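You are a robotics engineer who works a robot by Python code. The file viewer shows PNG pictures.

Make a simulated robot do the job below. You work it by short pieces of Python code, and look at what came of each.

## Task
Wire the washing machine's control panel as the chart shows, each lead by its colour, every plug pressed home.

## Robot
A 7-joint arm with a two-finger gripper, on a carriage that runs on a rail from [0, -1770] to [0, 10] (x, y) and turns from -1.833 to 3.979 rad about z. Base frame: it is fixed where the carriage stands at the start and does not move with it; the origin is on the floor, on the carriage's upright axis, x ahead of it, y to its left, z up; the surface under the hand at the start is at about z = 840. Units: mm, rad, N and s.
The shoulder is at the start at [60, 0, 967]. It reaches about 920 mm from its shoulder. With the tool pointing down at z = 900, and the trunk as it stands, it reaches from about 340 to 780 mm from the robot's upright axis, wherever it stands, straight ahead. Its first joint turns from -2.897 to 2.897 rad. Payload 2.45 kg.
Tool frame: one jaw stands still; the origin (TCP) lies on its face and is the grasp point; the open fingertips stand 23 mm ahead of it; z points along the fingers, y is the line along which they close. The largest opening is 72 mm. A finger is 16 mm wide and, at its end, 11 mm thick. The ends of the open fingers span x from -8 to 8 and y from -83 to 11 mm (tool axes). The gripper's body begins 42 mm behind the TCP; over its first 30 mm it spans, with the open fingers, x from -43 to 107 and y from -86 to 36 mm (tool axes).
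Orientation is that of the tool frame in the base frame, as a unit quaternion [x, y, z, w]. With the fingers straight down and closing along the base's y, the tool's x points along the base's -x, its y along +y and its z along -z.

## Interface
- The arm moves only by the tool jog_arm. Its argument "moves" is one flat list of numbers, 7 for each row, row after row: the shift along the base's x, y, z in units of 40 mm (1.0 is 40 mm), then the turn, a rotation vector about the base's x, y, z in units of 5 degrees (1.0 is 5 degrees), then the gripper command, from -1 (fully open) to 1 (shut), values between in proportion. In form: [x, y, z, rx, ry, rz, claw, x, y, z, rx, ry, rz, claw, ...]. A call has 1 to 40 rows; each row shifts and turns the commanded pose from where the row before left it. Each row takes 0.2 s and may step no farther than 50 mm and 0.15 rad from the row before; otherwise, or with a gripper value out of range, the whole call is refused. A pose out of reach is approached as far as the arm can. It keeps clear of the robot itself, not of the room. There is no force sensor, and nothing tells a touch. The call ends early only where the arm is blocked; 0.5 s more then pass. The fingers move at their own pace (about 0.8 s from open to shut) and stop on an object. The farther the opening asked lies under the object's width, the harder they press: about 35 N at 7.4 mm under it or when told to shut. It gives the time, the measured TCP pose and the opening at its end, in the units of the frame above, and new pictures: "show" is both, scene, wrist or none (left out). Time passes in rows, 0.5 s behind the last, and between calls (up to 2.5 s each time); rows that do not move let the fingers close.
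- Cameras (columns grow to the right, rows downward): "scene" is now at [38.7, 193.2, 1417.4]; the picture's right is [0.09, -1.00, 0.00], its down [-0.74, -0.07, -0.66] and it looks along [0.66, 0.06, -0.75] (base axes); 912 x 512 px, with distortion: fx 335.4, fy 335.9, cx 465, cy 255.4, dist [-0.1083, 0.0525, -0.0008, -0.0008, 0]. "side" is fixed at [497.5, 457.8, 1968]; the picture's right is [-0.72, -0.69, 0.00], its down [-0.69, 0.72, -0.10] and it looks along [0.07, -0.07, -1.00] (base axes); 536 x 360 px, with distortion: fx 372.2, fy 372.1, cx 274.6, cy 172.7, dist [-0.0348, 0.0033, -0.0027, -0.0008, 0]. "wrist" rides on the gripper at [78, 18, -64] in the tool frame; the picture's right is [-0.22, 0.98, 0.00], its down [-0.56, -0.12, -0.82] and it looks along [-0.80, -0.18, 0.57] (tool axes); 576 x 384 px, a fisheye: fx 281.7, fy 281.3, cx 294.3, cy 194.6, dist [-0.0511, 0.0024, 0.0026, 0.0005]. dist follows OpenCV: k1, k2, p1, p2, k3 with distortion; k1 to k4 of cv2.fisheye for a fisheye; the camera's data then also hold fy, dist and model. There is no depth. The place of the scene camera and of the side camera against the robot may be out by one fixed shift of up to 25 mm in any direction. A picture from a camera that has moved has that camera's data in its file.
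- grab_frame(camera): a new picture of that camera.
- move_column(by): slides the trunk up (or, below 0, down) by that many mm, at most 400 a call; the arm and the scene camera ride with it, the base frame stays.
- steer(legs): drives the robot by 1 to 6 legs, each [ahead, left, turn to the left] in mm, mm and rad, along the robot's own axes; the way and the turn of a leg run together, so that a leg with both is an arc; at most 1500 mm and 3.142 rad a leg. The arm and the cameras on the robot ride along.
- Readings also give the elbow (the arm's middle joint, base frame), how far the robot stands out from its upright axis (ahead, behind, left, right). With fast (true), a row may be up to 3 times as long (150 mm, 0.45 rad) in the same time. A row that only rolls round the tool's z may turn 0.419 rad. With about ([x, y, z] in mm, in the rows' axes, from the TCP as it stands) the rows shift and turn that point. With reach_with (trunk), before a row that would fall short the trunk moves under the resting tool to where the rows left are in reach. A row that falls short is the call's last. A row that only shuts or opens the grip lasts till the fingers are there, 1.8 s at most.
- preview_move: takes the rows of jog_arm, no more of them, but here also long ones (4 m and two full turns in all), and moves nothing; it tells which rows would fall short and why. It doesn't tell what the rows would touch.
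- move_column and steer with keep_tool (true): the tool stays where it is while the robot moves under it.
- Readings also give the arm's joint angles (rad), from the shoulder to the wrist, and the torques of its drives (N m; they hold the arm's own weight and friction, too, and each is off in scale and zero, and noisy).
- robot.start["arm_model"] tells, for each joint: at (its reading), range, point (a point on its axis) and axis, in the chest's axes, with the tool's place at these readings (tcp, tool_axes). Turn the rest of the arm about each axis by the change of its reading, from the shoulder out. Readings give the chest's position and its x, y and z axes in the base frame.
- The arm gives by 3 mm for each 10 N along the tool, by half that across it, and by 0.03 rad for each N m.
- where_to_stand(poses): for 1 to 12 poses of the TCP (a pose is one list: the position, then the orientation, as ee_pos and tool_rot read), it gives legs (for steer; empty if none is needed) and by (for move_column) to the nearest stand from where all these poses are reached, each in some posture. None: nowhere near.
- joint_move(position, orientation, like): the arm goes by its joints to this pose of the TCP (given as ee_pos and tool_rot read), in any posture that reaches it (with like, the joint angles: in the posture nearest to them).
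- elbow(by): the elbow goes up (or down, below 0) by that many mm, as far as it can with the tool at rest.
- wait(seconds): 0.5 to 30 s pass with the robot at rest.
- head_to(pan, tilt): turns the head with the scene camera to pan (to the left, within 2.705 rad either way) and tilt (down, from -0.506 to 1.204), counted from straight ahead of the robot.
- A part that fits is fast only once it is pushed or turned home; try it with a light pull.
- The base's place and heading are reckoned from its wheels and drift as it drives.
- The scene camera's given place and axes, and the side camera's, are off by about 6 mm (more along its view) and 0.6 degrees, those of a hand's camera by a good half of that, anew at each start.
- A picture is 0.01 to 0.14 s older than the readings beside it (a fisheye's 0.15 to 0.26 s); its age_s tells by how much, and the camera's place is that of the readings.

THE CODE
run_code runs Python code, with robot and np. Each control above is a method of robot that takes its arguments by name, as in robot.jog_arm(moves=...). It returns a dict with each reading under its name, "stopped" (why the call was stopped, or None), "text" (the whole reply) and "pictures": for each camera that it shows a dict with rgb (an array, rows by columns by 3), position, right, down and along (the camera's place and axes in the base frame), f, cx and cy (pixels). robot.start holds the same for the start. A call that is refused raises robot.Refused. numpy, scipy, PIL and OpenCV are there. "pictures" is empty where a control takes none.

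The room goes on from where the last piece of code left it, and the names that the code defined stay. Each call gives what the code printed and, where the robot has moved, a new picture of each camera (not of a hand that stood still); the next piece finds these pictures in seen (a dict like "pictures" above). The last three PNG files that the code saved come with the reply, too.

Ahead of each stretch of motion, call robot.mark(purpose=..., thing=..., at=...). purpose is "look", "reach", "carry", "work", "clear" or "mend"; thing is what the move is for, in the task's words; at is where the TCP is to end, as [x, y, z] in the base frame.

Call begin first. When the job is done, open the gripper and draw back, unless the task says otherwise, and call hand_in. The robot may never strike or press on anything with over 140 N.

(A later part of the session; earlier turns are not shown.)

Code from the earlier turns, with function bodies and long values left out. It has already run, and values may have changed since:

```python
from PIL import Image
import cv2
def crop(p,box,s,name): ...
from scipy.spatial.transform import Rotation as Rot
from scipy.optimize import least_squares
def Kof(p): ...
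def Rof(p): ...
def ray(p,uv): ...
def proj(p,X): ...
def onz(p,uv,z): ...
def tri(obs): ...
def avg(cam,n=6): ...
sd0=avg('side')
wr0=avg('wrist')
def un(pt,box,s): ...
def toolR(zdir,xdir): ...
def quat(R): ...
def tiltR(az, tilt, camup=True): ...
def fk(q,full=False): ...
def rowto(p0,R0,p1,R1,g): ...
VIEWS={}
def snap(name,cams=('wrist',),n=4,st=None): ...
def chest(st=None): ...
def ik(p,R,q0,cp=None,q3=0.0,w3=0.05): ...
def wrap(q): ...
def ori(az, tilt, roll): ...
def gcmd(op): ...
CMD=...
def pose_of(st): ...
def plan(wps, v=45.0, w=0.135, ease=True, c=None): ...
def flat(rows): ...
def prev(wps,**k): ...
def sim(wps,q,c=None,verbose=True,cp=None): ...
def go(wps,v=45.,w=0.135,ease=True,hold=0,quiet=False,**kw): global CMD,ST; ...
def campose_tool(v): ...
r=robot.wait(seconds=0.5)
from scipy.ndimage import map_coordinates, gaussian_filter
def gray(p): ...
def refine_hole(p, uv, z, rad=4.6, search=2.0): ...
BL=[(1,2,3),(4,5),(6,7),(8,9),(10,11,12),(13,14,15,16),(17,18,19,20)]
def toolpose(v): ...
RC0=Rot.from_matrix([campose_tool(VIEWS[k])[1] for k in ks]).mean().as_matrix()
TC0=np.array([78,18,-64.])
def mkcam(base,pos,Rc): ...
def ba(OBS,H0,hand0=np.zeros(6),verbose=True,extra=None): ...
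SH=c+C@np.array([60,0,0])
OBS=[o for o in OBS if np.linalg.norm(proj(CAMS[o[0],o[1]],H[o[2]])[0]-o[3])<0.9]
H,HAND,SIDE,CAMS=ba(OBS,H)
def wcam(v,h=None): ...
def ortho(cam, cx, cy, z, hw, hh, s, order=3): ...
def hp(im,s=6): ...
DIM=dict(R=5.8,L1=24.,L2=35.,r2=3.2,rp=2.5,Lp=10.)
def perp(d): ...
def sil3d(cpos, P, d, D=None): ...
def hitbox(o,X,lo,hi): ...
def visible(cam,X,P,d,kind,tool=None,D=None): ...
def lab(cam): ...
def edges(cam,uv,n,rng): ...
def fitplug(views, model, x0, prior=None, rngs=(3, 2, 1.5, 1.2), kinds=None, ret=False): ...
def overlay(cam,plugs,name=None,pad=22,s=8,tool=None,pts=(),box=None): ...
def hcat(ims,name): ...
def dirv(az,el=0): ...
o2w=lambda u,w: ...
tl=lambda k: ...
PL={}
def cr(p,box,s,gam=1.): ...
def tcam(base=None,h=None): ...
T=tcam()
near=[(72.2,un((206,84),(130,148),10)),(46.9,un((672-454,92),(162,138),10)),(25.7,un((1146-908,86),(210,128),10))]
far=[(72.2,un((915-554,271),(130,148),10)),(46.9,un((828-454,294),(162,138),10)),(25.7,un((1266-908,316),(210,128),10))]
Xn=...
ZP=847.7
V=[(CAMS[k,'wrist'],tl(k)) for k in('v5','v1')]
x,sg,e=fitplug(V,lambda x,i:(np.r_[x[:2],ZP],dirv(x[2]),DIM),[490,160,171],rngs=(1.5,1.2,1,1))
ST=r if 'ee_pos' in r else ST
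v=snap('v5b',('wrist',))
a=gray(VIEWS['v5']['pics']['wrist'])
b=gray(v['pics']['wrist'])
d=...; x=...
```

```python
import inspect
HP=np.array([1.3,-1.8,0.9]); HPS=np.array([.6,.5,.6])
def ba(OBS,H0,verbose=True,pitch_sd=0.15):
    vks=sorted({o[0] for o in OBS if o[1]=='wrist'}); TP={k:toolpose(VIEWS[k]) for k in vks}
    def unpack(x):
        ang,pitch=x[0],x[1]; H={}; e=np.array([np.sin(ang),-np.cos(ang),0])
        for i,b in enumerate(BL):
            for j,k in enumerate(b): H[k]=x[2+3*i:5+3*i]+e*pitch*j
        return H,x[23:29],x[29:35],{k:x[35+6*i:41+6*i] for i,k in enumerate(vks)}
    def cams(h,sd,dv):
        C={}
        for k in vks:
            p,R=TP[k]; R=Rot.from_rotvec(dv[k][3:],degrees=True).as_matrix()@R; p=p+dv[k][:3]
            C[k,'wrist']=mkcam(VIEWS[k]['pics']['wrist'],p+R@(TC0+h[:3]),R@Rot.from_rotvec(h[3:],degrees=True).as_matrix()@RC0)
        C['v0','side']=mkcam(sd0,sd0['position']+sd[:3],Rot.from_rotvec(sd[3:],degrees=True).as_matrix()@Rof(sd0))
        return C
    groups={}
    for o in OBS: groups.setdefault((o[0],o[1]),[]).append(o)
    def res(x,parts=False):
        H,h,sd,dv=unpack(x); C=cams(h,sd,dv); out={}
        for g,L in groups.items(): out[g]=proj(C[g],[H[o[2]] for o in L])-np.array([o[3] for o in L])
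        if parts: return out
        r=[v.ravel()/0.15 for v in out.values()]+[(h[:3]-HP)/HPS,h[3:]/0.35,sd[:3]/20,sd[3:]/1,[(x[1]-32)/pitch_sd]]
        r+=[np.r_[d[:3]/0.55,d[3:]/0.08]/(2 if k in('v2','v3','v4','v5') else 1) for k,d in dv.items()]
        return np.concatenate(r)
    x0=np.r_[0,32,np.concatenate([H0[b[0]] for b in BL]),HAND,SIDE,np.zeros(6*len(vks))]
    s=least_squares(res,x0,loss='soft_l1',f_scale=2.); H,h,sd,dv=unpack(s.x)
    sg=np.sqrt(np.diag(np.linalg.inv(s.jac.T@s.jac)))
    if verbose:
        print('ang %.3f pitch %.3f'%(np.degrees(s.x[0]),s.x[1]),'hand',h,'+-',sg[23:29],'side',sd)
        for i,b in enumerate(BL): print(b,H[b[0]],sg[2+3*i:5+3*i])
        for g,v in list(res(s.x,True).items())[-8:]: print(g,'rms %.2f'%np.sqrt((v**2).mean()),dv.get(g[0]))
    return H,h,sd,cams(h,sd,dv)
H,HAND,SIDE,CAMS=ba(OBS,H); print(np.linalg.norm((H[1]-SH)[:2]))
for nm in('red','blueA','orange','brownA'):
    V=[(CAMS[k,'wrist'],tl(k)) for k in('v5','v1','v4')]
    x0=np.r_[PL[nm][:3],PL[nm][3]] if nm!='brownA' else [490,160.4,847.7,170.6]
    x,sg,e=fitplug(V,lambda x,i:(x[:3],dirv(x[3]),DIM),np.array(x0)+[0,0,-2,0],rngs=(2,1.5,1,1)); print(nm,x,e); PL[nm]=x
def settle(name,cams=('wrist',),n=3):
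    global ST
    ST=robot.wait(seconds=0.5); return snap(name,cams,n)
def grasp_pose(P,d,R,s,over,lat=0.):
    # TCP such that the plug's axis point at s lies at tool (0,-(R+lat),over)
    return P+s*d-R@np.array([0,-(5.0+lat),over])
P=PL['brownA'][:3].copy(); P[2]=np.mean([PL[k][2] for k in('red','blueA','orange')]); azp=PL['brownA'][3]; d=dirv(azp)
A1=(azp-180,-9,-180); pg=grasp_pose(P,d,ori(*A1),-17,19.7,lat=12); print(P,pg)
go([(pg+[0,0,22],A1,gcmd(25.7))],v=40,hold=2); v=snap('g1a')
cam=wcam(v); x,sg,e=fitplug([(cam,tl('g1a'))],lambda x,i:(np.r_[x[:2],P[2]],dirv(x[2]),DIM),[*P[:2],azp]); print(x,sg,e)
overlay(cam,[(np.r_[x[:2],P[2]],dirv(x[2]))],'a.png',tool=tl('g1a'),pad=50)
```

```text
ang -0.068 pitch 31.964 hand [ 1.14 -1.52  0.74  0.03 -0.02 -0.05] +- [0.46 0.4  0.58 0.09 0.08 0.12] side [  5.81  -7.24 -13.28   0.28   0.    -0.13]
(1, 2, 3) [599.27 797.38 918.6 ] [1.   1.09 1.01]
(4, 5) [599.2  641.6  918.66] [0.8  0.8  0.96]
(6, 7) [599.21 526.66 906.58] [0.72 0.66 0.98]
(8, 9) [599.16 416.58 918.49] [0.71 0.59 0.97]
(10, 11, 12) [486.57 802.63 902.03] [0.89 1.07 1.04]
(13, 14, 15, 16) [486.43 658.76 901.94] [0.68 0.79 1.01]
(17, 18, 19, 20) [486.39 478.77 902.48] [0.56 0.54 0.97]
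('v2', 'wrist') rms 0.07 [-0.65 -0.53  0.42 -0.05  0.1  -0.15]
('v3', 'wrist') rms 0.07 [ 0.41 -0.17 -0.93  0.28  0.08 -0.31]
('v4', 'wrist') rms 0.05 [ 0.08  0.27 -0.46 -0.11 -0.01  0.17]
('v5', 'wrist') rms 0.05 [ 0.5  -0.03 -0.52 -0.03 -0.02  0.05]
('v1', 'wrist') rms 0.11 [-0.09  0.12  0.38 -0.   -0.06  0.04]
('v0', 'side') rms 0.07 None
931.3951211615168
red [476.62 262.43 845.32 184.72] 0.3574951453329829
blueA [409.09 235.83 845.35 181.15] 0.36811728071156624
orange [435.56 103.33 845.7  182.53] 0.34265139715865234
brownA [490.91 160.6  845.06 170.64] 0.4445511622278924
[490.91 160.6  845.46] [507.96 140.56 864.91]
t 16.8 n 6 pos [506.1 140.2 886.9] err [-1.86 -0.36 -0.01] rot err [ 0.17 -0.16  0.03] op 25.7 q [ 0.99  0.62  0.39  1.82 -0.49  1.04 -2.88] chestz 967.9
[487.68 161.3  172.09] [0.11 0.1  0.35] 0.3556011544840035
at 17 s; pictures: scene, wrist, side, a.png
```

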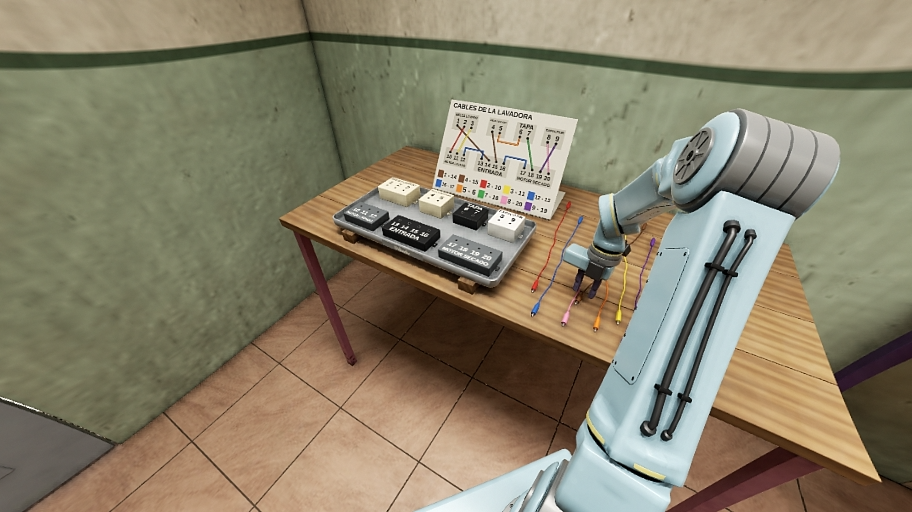

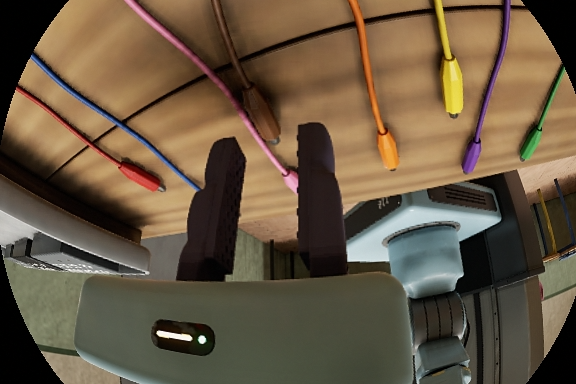

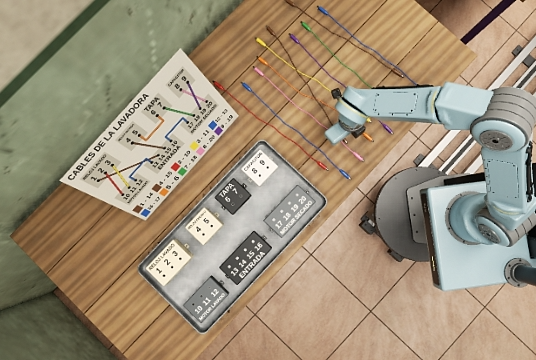

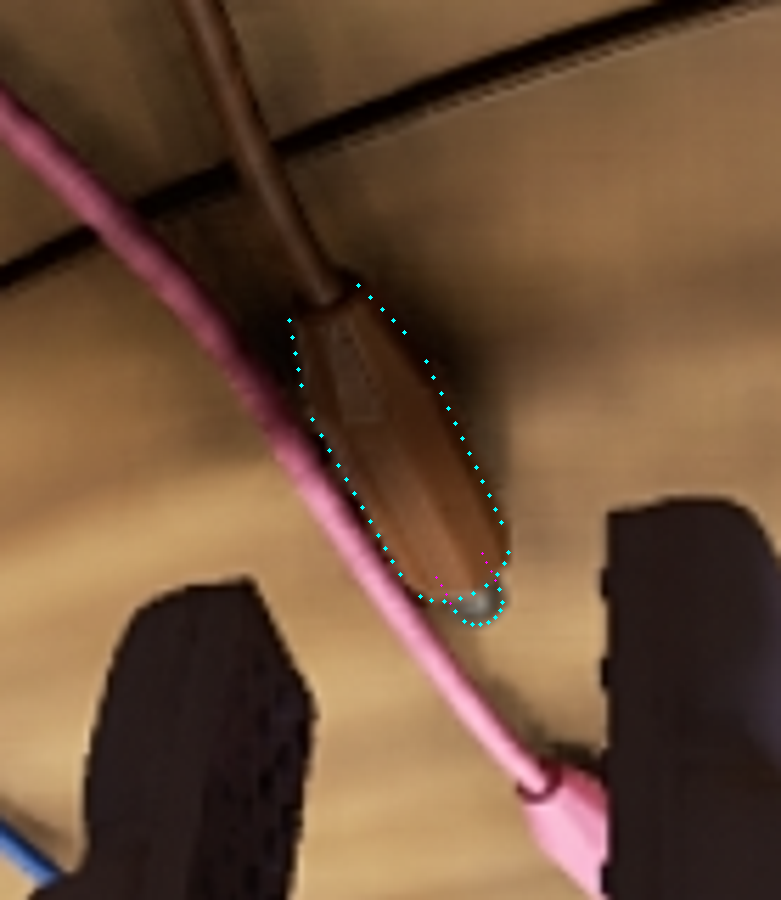

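```python
def shiftcam(cam,t,r=(0,0,0)):
    c=mkcam(cam,cam['position']+t,Rot.from_rotvec(r,degrees=True).as_matrix()@Rof(cam)); return c
def align_plane(cam,ref,z,box,mask=None,verbose=True):
    # photometric registration of cam on ref over the plane z ; returns shift
    xs,ys=np.meshgrid(np.arange(box[0],box[1],.8),np.arange(box[2],box[3],.8),indexing='ij'); X=np.c_[xs.ravel(),ys.ravel(),np.full(xs.size,z)]
    def samp(c):
        uv=proj(c,X).reshape(*xs.shape,2).astype(np.float32); return cv2.remap(c['rgb'].astype(np.float32),uv[...,0],uv[...,1],cv2.INTER_CUBIC)
    def feat(I): g=np.log(I@np.array([.3,.59,.11])+8); return gaussian_filter(g,1.0)-gaussian_filter(g,7)
    def wood(I):
        s=I.sum(2)+1e-3; r,g=I[...,0]/s,I[...,1]/s; return (r>.39)&(r<.53)&(g>.315)&(g<.37)
    A=samp(ref); B=samp(cam); m=cv2.erode((wood(cv2.blur(A,(5,5)))&wood(cv2.blur(B,(5,5)))).astype(np.uint8),np.ones((9,9)))>0; fa=feat(A)
    def res(x): return np.r_[(feat(samp(shiftcam(cam,x[:3],x[3:])))-fa)[m]/0.1,x[:3]/2,x[3:]/.1]
    s=least_squares(res,np.zeros(6),loss='soft_l1',f_scale=.3,diff_step=None,x_scale=1,jac=lambda x:np.array([(res(x+e)-res(x-e))/(2*e.sum()) for e in np.diag([.2,.2,.2,.05,.05,.05])]).T)
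    return s.x,m.mean()
cam=wcam(VIEWS['g1a'])
names=['red','orange','yellow','purple','brownA']
x0=dict(PL); x0['yellow']=np.array([478,64,845.5,187]); x0['purple']=np.r_[onz(CAMS['v5','wrist'],un((1277,775),(270,10),7),845.5)[0],179]
for nm in names:
    xa,_,ea=fitplug([(CAMS['v5','wrist'],tl('v5')),(CAMS['v1','wrist'],tl('v1'))],lambda x,i:(np.r_[x[:2],845.5],dirv(x[2]),DIM),np.array(x0[nm])[[0,1,3]],rngs=(2,1.5,1,1))
    xb,_,eb=fitplug([(cam,tl('g1a'))],lambda x,i:(np.r_[x[:2],845.5],dirv(x[2]),DIM),xa+[-3,0,0],rngs=(3,2,1.5,1)); print(nm,xa,xb,xb-xa,ea,eb)
c,C=chest(); pp,RR=fk(VIEWS['g1a']['q']); print(c+C@pp,VIEWS['g1a']['p'],toolpose(VIEWS['g1a'])[0],CMD['p'],cam['position'])
Image.fromarray(np.vstack([ortho(CAMS['v5','wrist'],505,150,840.5,120,45,5),ortho(cam,505,150,840.5,120,45,5)])).save('a.png')
```

```text
red [476.42 262.19 185.31] [473.26 264.52 186.02] [-3.16  2.32  0.71] 0.34501663300317686 0.3748795957004041
orange [435.28 103.3  182.52] [431.92 103.14 182.84] [-3.36 -0.15  0.32] 0.2399516272583903 0.22104888351591792
yellow [478.87  63.6  186.57] [475.95  62.65 187.03] [-2.92 -0.95  0.46] 0.4278124762944441 0.477120466120308
purple [407.47  44.41 177.09] [403.63  42.94 177.95] [-3.84 -1.47  0.86] 0.20232089529178887 0.22035334634053455
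brownA [490.8  160.53 170.73] [487.75 161.27 172.04] [-3.06  0.75  1.31] 0.43562383537496213 0.29513804919416897
[505.74 140.27 887.89] [506.1 140.2 886.9] [506.6  140.48 888.59] [507.96 140.56 886.91] [590.75 109.76 938.7 ]
at 17 s; pictures: a.png
```

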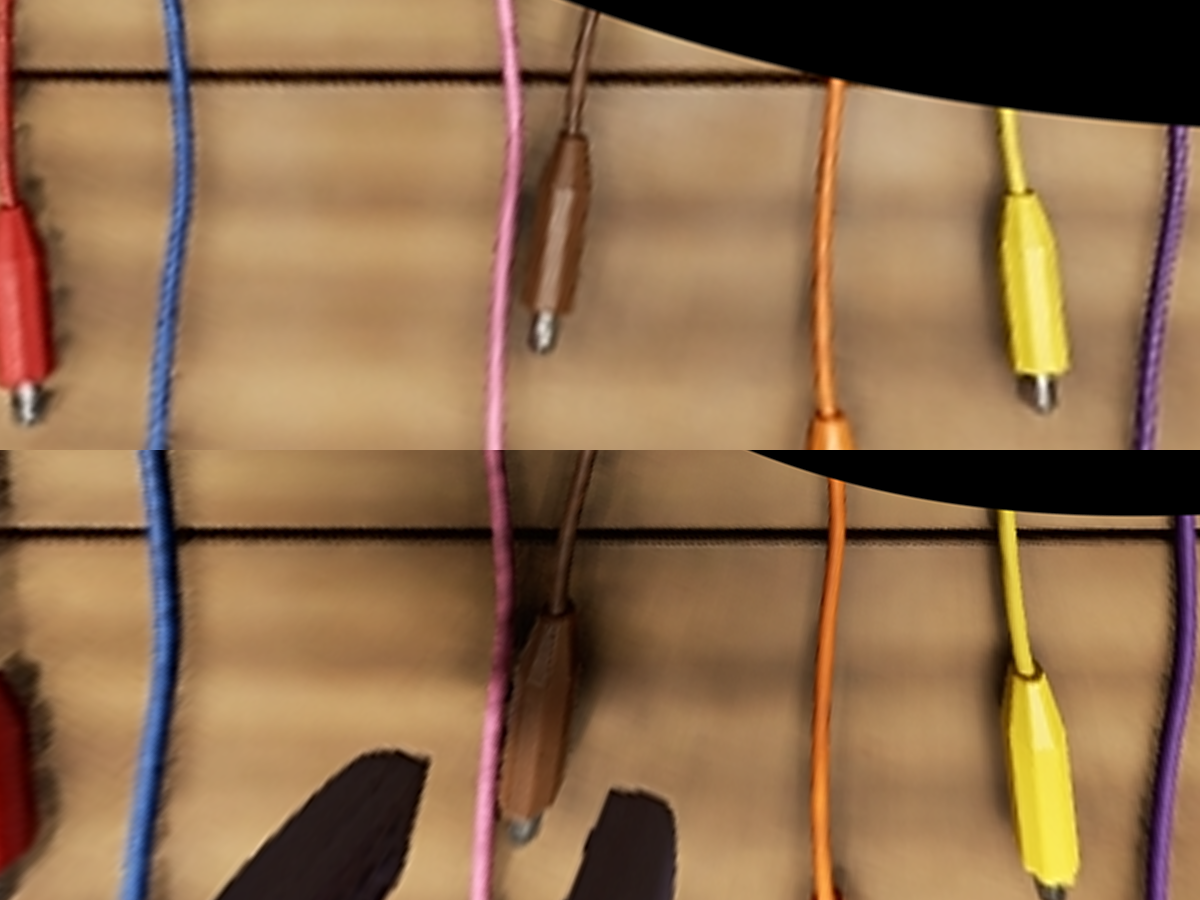

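```python
def snap(name,cams=('wrist',),n=3,st=None):
    out={c:avg(c,n) for c in cams}; st=st or ST
    VIEWS[name]=dict(pics=out,p=np.array(st['ee_pos']),R=Rot.from_quat(st['tool_rot']).as_matrix(),q=np.array(st['joint angles']),op=st['opening'],cmd=dict(CMD),chest=chest(st),tq=np.array(st['joint torques']))
    return VIEWS[name]
def rows_raw(rows):
    global ST
    ST=robot.jog_arm(moves=flat(rows)); return ST
def grip(op,n=1):
    g=1.0 if op<=0 else gcmd(op); CMD['g']=g
    r=rows_raw([[0]*6+[g]]*n); print('opening',r['opening'],r['stopped']); return r
p1=pg.copy(); p1[2]=869.2
go([(p1,A1,gcmd(25.7))],v=12)
grip(13.5); v=settle('g1b')
crop(v['pics']['wrist'],(200,40,380,220),5,'a.png')
```

```text
t 17.5 n 2 pos [505.7 140.9 869.2] err [-2.26  0.34  0.  ] rot err [ 0.17 -0.16  0.03] op 25.7 q [ 1.03  0.66  0.45  1.83 -0.55  1.   -2.81] chestz 968.1
opening 13.7 None
at 19 s; pictures: scene, wrist, side, a.png
```

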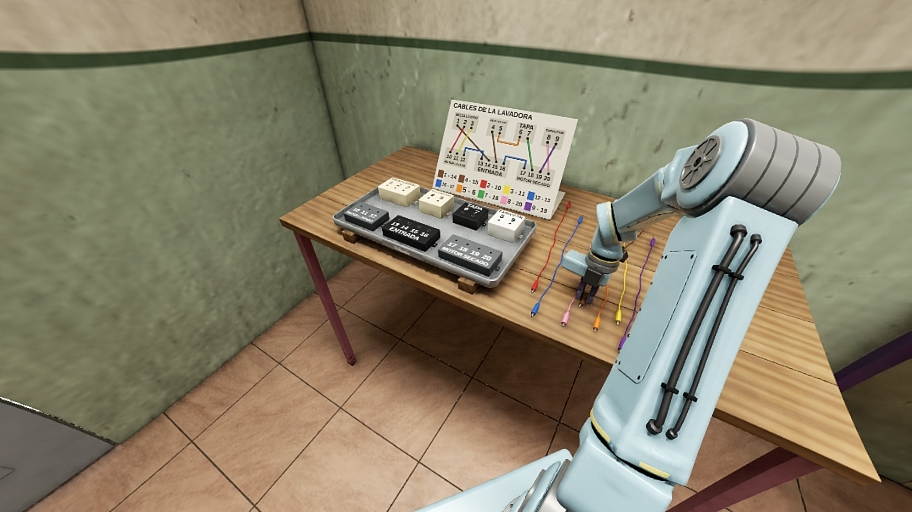

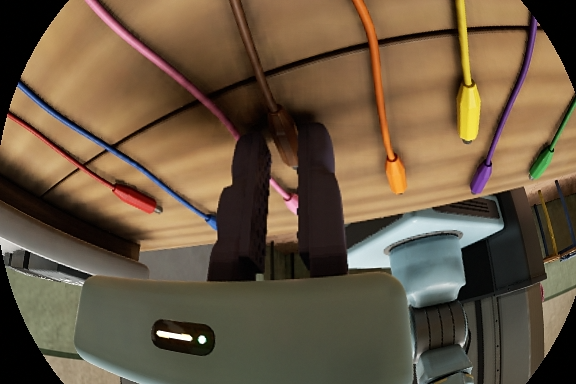

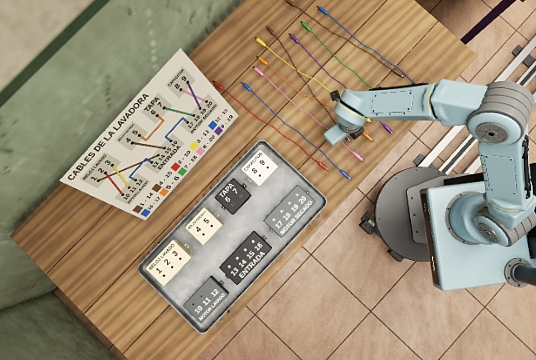

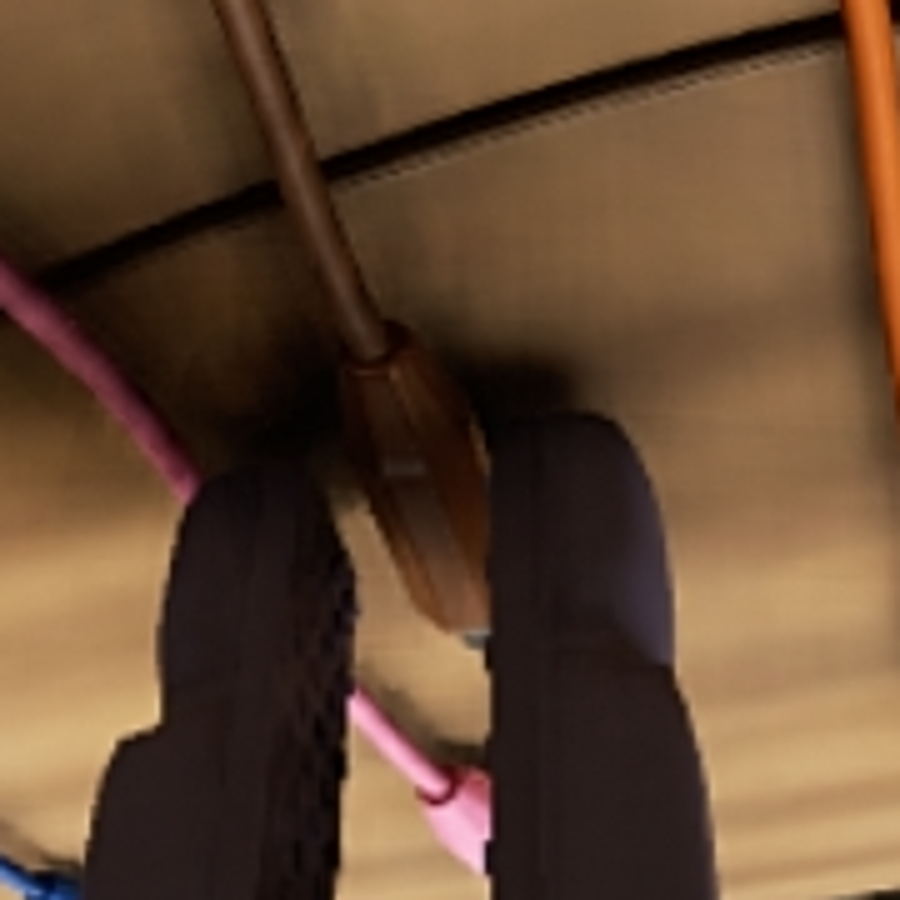

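```python
p2=p1.copy(); p2[2]=865.8
go([(p2,A1,CMD['g'])],v=12)
grip(0); v=settle('g1c')
def tv(v): return (tcam(v['pics']['wrist']),(np.zeros(3),np.eye(3),v['op']))
YP=-5.0
def inhand(v,x0,yp=None,sy=0.25,sa=None,**k):
    # x: front-face centre (x,z), angle of the pin from tool +x toward +z, y, yaw
    yp=-v['op']/2 if yp is None else yp
    def model(x,i): a=np.radians(x[2]); d=np.array([np.cos(a),np.radians(x[4]),np.sin(a)]); return np.array([x[0],x[3],x[1]]),d/np.linalg.norm(d),DIM
    x,sg,e=fitplug([tv(v)],model,[*x0,yp,0],prior=lambda x:np.array([(x[3]-yp)/sy,x[4]/0.7,(x[2]-x0[2])/(sa or 30)]),**k)
    P,d,_=model(x,0); return P,d,x,sg,e
Pt,dt,x,sg,e=inhand(v,[-17,23.4,171],yp=-5); print(Pt,dt,x,sg,e)
c,t=tv(v); overlay(c,[(Pt,dt)],'a.png',tool=t,pad=30)
```

```text
t 19.5 n 1 pos [507.2 140.3 866.4] err [-0.76 -0.26  0.6 ] rot err [ 0.06 -0.15  0.04] op 13.7 q [ 1.02  0.67  0.45  1.83 -0.55  1.   -2.81] chestz 968.1
opening 8.8 None
[-21.29  -5.05  27.24] [-0.98 -0.01  0.22] [-21.29  27.24 167.55  -5.05  -0.37] [1.16 0.92 1.6  0.26 0.54] 0.14092844418447864
at 21 s; pictures: scene, wrist, side, a.png
```

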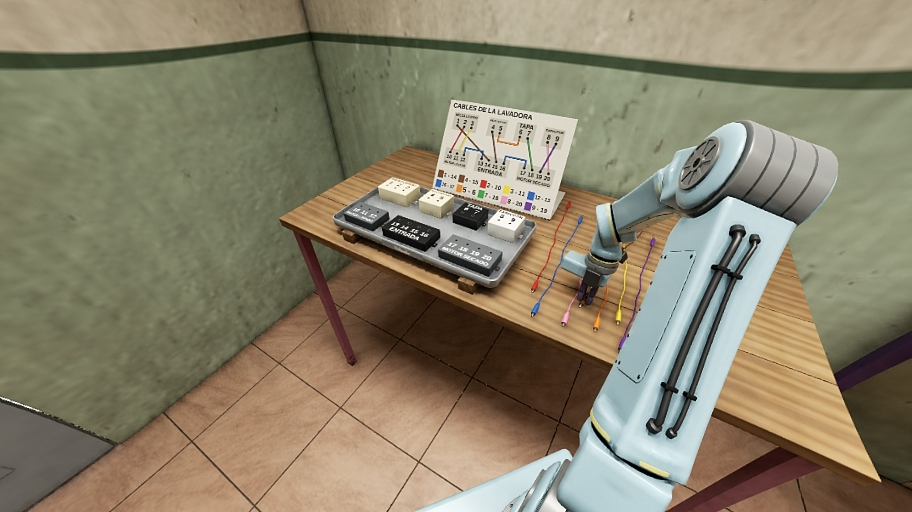

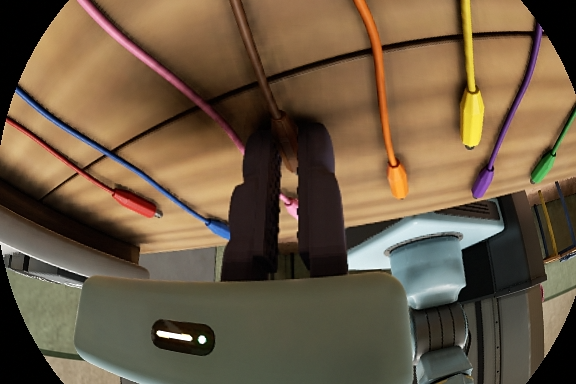

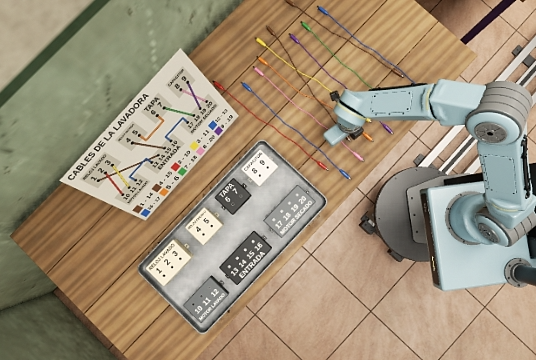

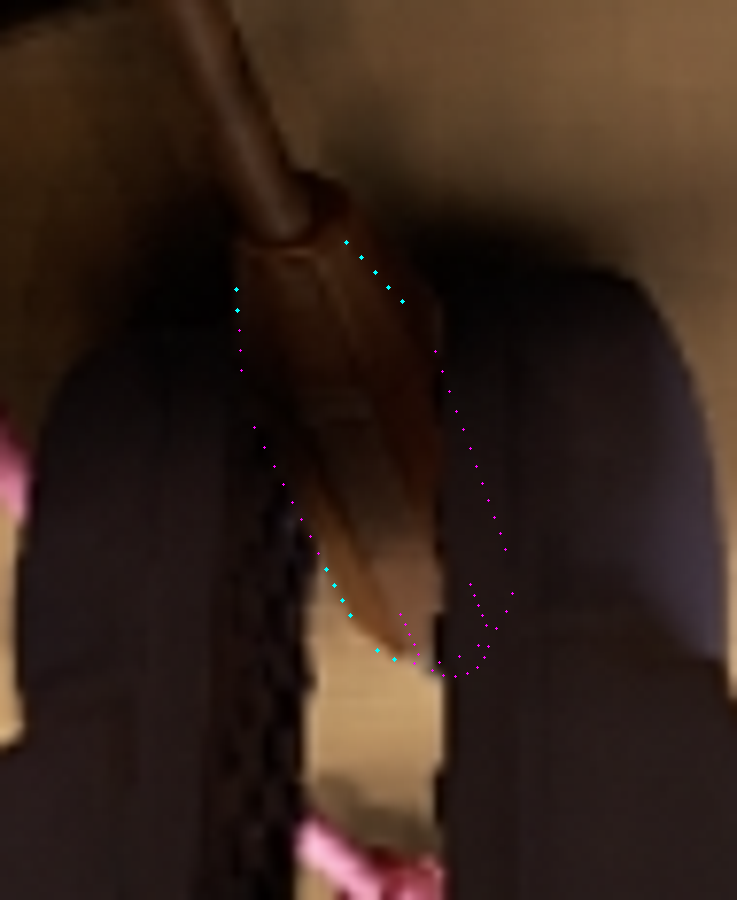

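```python
robot.mark(purpose="carry",thing="brown lead to socket 1",at=[590,780,940])
wps=[([520,140,930],(-9,-5,-180),1),([600,150,1110],(5,30,-180),1),([600,290,1320],(28,72,-180),1)]
print(prev(wps))
go(wps,v=42); v=settle('c1a',('wrist','scene','side'))
crop(v['pics']['wrist'],(220,60,360,220),6,'a.png')
```

```text
(14, 'every row is in reach')
t 24.0 n 15 pos [ 599.   289.8 1322.9] err [-1.  -0.2  2.9] rot err [-0.07 -0.25 -0.06] op 8.8 q [ 1.31  0.3   1.07  1.45 -0.79  0.37 -2.78] chestz 967.9
at 27 s; pictures: scene, wrist, side, a.png
```

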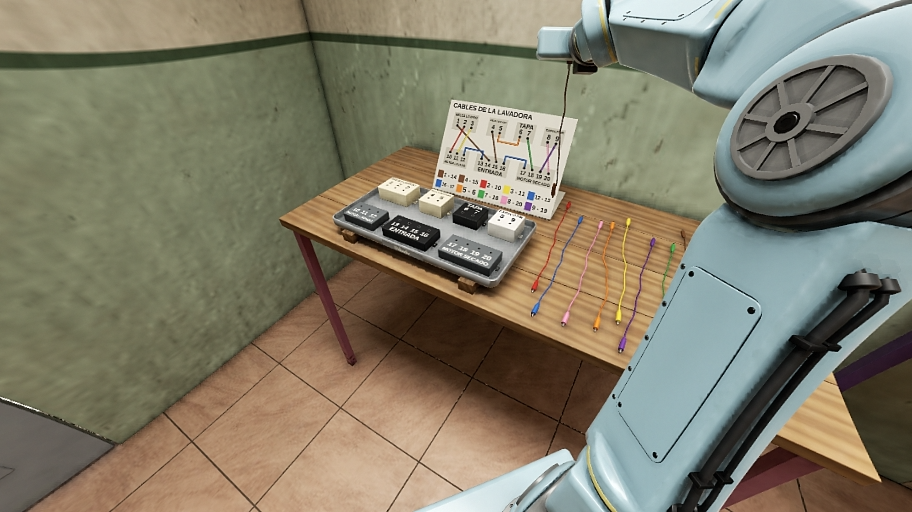

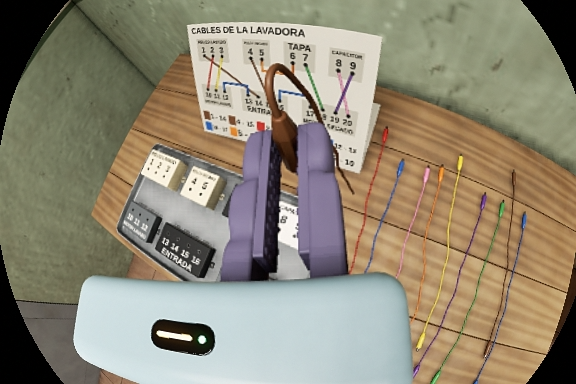

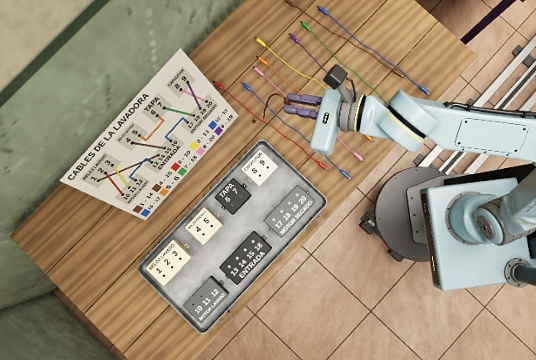

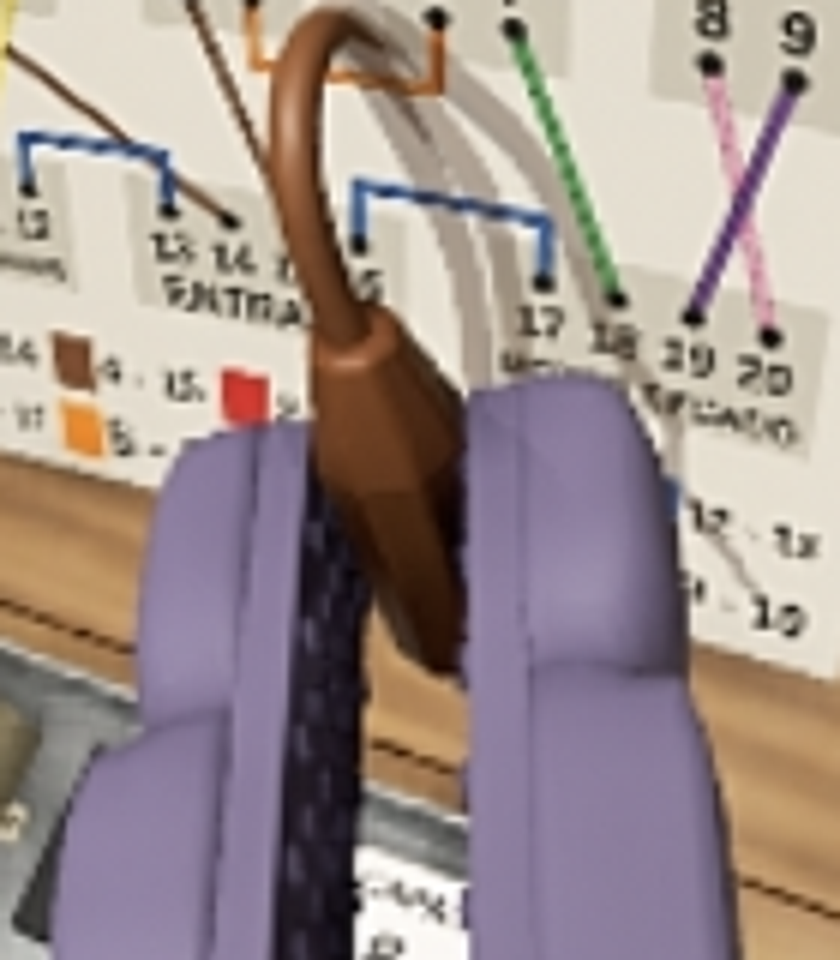

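```python
g=lambda c: robot.grab_frame(camera=c)['pictures'][c]
w=g('wrist'); s=g('scene'); sd=g('side')
hcat([cr(s,(520,20,620,215),4.5),cr(sd,(240,70,340,150),8)],'a.png')
def sil3d(cpos,P,d,D=None):
    D=D or DIM; w=cpos-P; ax=w@d; e1=w-ax*d; h=np.linalg.norm(e1); e1/=h; e2=np.cross(d,e1)
    pts=[];nr=[];kind=[]
    def add(s,r,ph,n_ax,k):
        rad=np.cos(ph)*e1+np.sin(ph)*e2; pts.append(P+s*d+r*rad); nr.append(rad*np.sqrt(1-n_ax**2)+n_ax*d); kind.append(k)
    for sg in(1,-1):
        ph=sg*np.arccos(np.clip(D['R']/h,-1,1))
        for s in np.linspace(-1.5,-D['L1']+1,12): add(s,D['R'],ph,0,'side')
        for t in np.linspace(.15,.9,6):
            s=-D['L1']-t*(D['L2']-D['L1']); r=D['R']+t*(D['r2']-D['R']); m=(D['R']-D['r2'])/(D['L2']-D['L1'])
            add(s,r,sg*np.arccos(np.clip((r+m*(ax-s))/h,-1,1)),-m,'taper')
        for s in np.linspace(1.5,D['Lp']-D['rp'],5): add(s,D['rp'],sg*np.pi/2,0,'pin')
    for ph in (-1.15,-.9,-.6,-.3,0,.3,.6,.9,1.15): add(0,D['R'],ph if ax<0 else np.pi+ph,0.7,'rim')
    for ph in (-1.25,-1.,1.,1.25): add(-D['L2'],D['r2'],np.pi+ph if ax+D['L2']<0 else ph,-0.7,'rear')
    C=P+(D['Lp']-D['rp'])*d; v=cpos-C; v/=np.linalg.norm(v); t1=d-(d@v)*v; t1/=np.linalg.norm(t1); t2=np.cross(v,t1)
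    for a in np.linspace(-1,1,7): n=np.cos(a)*t1+np.sin(a)*t2; pts.append(C+D['rp']*n); nr.append(n); kind.append('tip')
    return np.array(pts),np.array(nr),np.array(kind)
_vis=visible
def visible(cam,X,P,d,kind,tool=None,D=None):
    D=D or DIM; ok=np.ones(len(X),bool); o=cam['position']; ax=(o-P)@d
    if ax<0:
        for i in np.where((kind=='pin')|(kind=='tip'))[0]:
            s=(X[i]-P)@d; t=s/(s-ax); Y=X[i]+t*(o-X[i]); ok[i]=np.linalg.norm(Y-P)>D['R']+0.8
    else:
        for i in np.where(kind=='rim')[0]:
            e=np.cross(d,o-P); ok[i]=abs((X[i]-P)@e)/np.linalg.norm(e)>D['rp']+.7
    if tool is not None:
        p,R,op=tool; ot=R.T@(o-p); Xt=(X-p)@R
        ok&=~hitbox(ot,Xt,[-8.3,0.3,-45],[8.3,13.5,22.5]); ok&=~hitbox(ot,Xt,[-8.3,-op-13.5,-45],[8.3,-op-.5,22.5]); ok&=~hitbox(ot,Xt,[-20,-88,-90],[20,38,-42])
    return ok
v=VIEWS['c1a']; c,t=tv(v)
Pt,dt,x,sg,e=inhand(v,[-17,23.4,171],sa=1.0); print(Pt,dt,x,sg,e)
a=np.radians(171); P0=np.array([-16.8,-4.4,23.35]); d0=np.array([np.cos(a),0,np.sin(a)])
hcat([overlay(c,[(Pt,dt)],tool=t,pad=10,s=11),overlay(c,[(P0,d0)],tool=t,pad=10,s=11)],'b.png')
def rings(P,d,ss=((-35,2.7),(-24.5,5.25),(0,5.25))):
    a,b=perp(d); ph=np.linspace(0,2*np.pi,60)[:,None]; return [P+s*d+r*(np.cos(ph)*a+np.sin(ph)*b) for s,r in ss]
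hcat([overlay(c,[],pts=rings(Pt,dt),pad=12,s=11),overlay(c,[],pts=rings(P0,d0),pad=12,s=11)],'c.png')
```

```text
[-16.75  -4.35  24.15] [-0.98 -0.03  0.2 ] [-16.75  24.15 168.64  -4.35  -1.8 ] [0.81 0.66 0.89 0.21 0.31] 0.30673458061171516
at 30 s; pictures: a.png, b.png, c.png
```

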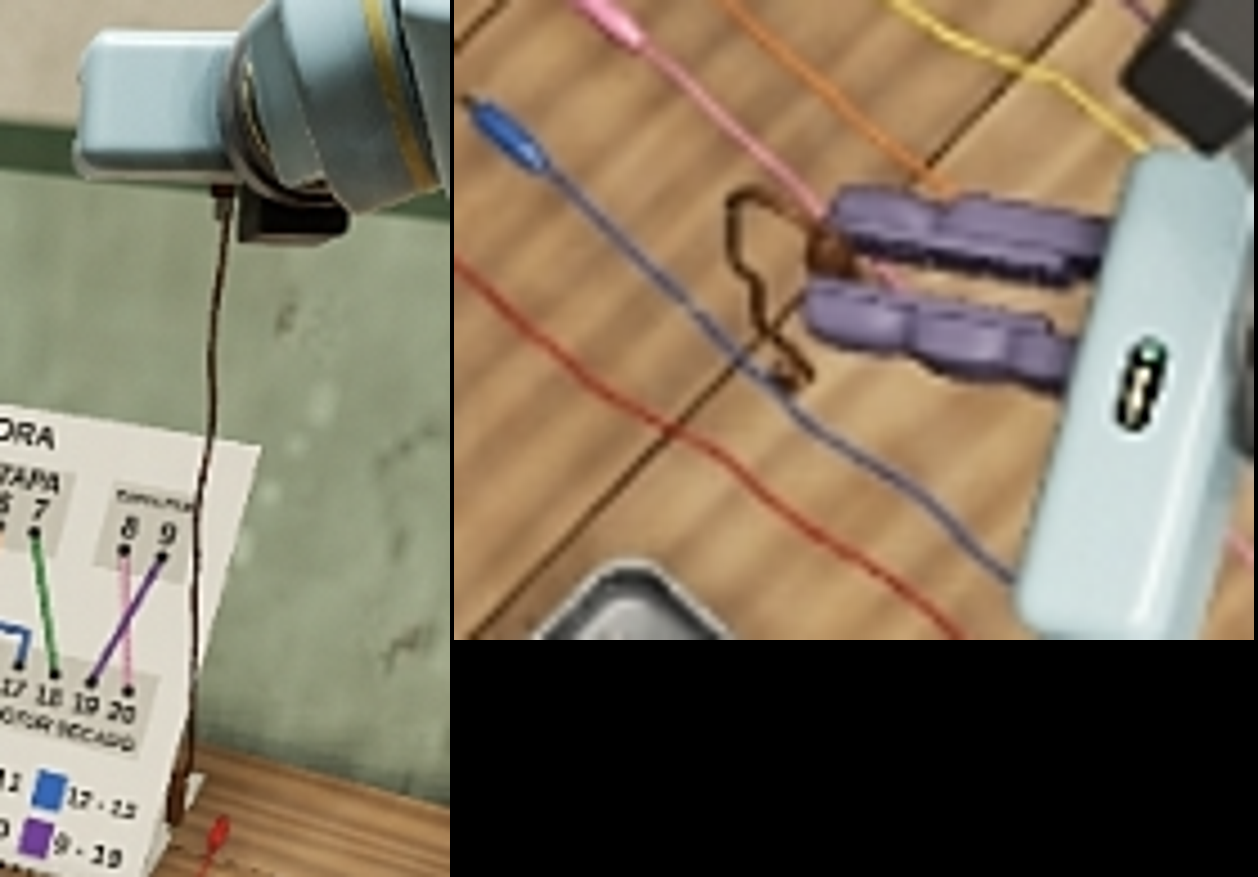

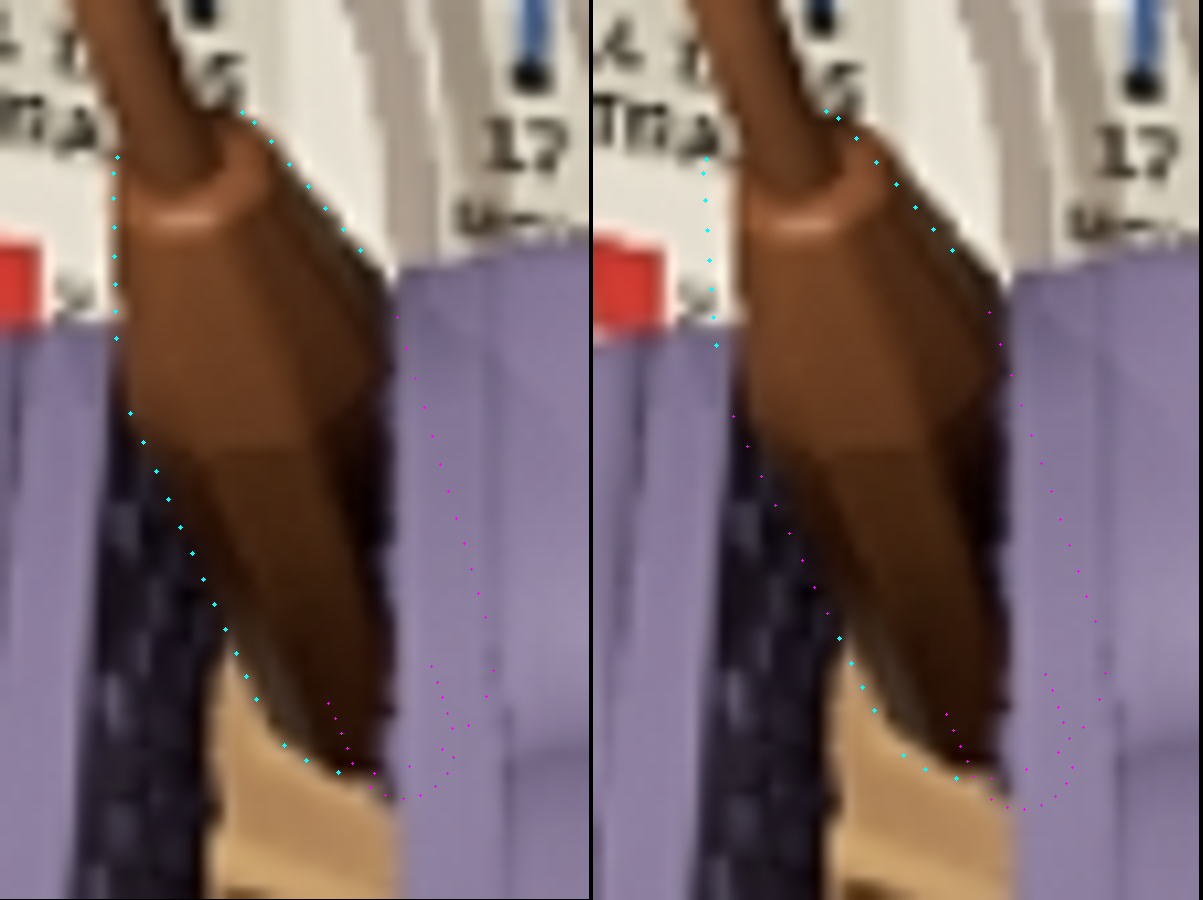

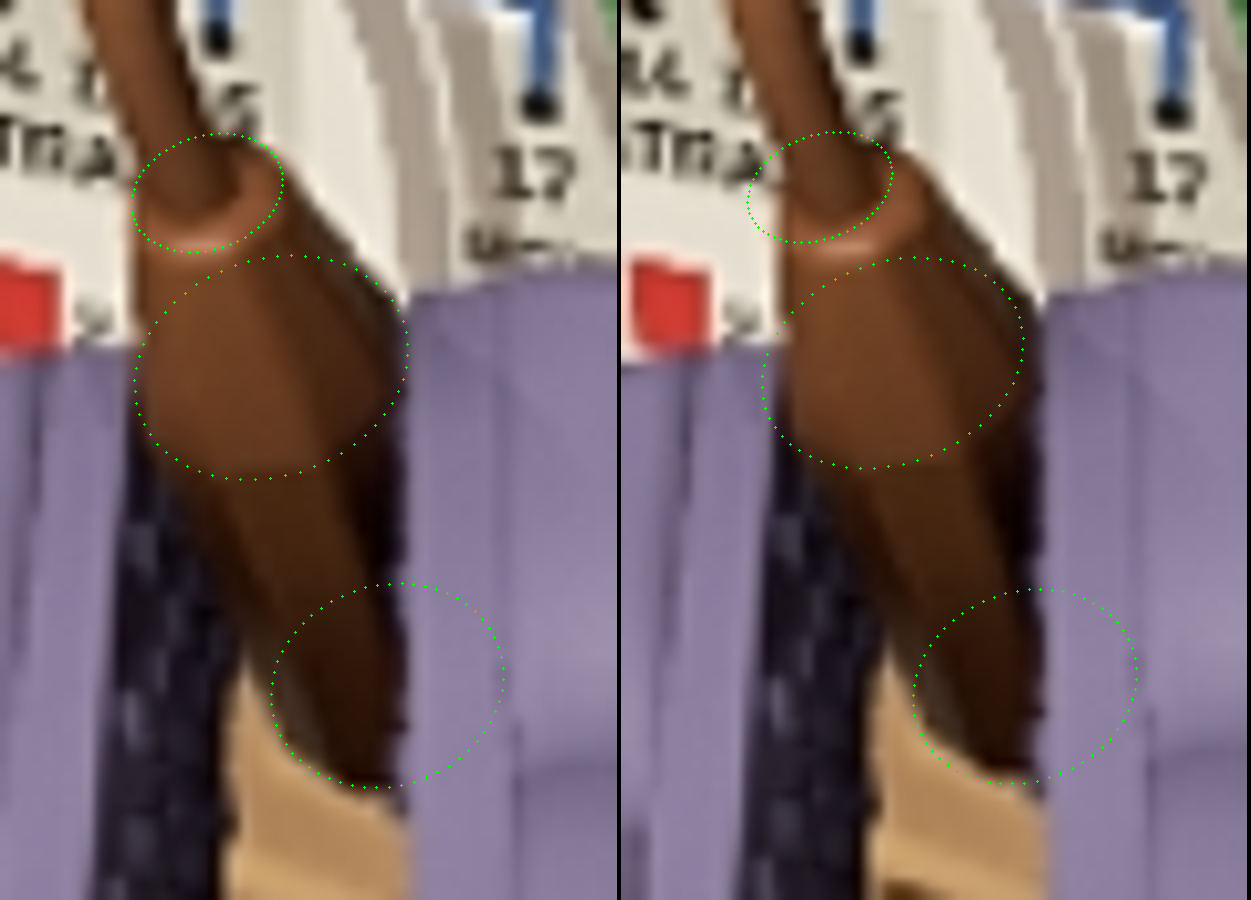

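```python
# calibrate the scene camera on the sockets (head and carriage now stay put)
hs5={1:(345,92),2:(392,107),3:(440,122),4:(593,168),5:(647,184),6:(797,254),7:(857,273),8:(1014,300),9:(1079,321),10:(188,216),11:(237,235),12:(288,251),13:(419,300),14:(475,320),15:(534,340),16:(596,361),17:(758,421),18:(825,445),19:(894,470),20:(965,496)}
s5=VIEWS['v5']['pics']['scene']; U=np.array([un(hs5[k],(330,170),6) for k in hs5]); X=np.array([H[k] for k in hs5])
ex=[(np.r_[476.5,262.3,845.4]+9*dirv(185),un((1213,727),(330,170),6))]
f=lambda x:np.r_[(proj(shiftcam(s5,x[:3],x[3:]),np.vstack([X]+[e[0] for e in ex]))-np.vstack([U]+[e[1] for e in ex])).ravel()/.25,(x[:3]-SIDE[:3])/7,x[3:]/.6]
s=least_squares(f,np.zeros(6)); SCN=s.x; print(SCN,np.abs(s.fun[:-6]).max()*.25)
scam=lambda p: shiftcam(p,SCN[:3],SCN[3:]); dcam=lambda p: shiftcam(p,SIDE[:3],SIDE[3:])
print('tab',tri([(CAMS['v3','wrist'],un((819,261),(0,0),2)),(CAMS['v4','wrist'],un((298,52),(0,0),2))]))
print('tab2',tri([(CAMS['v3','wrist'],un((968,420),(0,0),2)),(dcam(sd0),un((469,388),(130,130),5))]))
print('block base corner',tri([(scam(s5),un((462,219),(330,170),6)),(CAMS['v3','wrist'],un((712,252),(0,0),2))]))
print('plug',tri([(scam(s),un((176,815),(520,20),4.5)) if False else (scam(g('scene')),un((176,815),(520,20),4.5)),(dcam(sd),un((790-454,378),(240,70),8))]))
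L=[g('scene') for i in range(8)]
hcat([cr(p,(535,150,585,215),4) for p in L],'a.png')
L=[g('wrist') for i in range(4)]
hcat([cr(p,(260,50,380,220),3) for p in L],'b.png')
```

```text
[  2.15  -7.75 -18.52  -0.18  -0.1   -0.03] 0.8008990829068807
tab (array([601.56, 670.  , 914.3 ]), [1.59550678406785, 1.595506784067963])
tab2 (array([614.83, 554.19, 875.92]), [0.646850944584699, 0.6468509445849318])
block base corner (array([581.36, 710.8 , 878.14]), [0.7010042964236318, 0.7010042964235885])
plug (array([653.68, 274.37, 992.31]), [7.52477752315396, 7.52477752315396])
at 35 s; pictures: a.png, b.png
```

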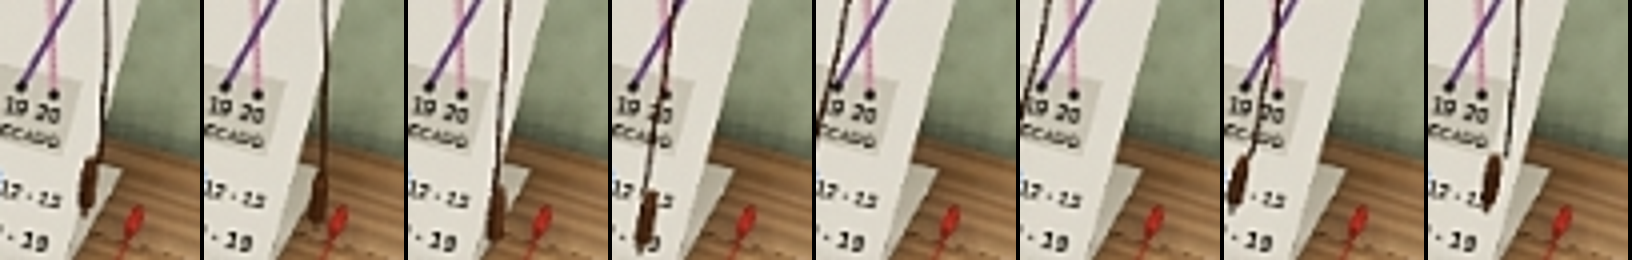

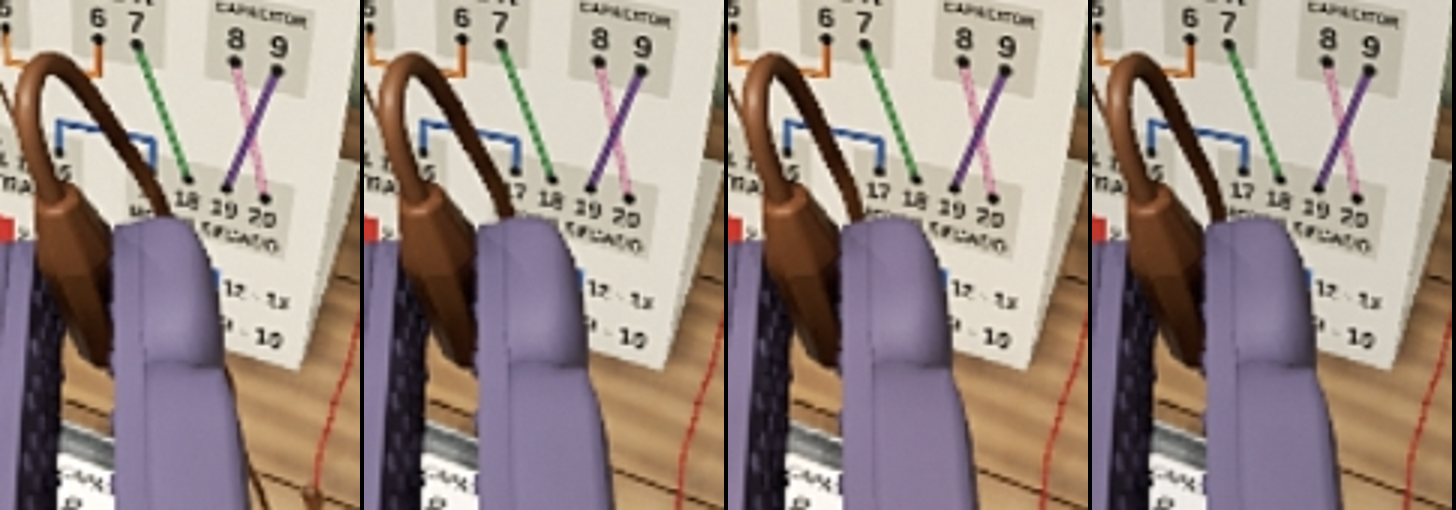

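```python
ST=robot.wait(seconds=0.5)
wps=[([503,385,1290],(35,76,-180),1),([503,392,1215],(37,77,-180),1),([508,520,1125],(43,79,-180),1),([520,660,1040],(48,80,-180),1),([556,735,995],(50,80,-180),1)]
print(prev(wps,v=25))
go(wps,v=25); v=settle('c1b',('wrist','scene','side'),n=2)
hcat([cr(v['pics']['side'],(130,130,340,340),4),cr(v['pics']['scene'],(330,120,550,295),4)],'a.png')
```

```text
(27, 'every row is in reach')
t 45.9 n 27 pos [555.4 733.6 998.1] err [-0.6 -1.4  3.1] rot err [-0.19  0.02 -0.1 ] op 8.8 q [ 0.3   1.21  0.96  1.   -2.75  0.57 -1.49] chestz 968.0
at 47 s; pictures: scene, wrist, side, a.png
```

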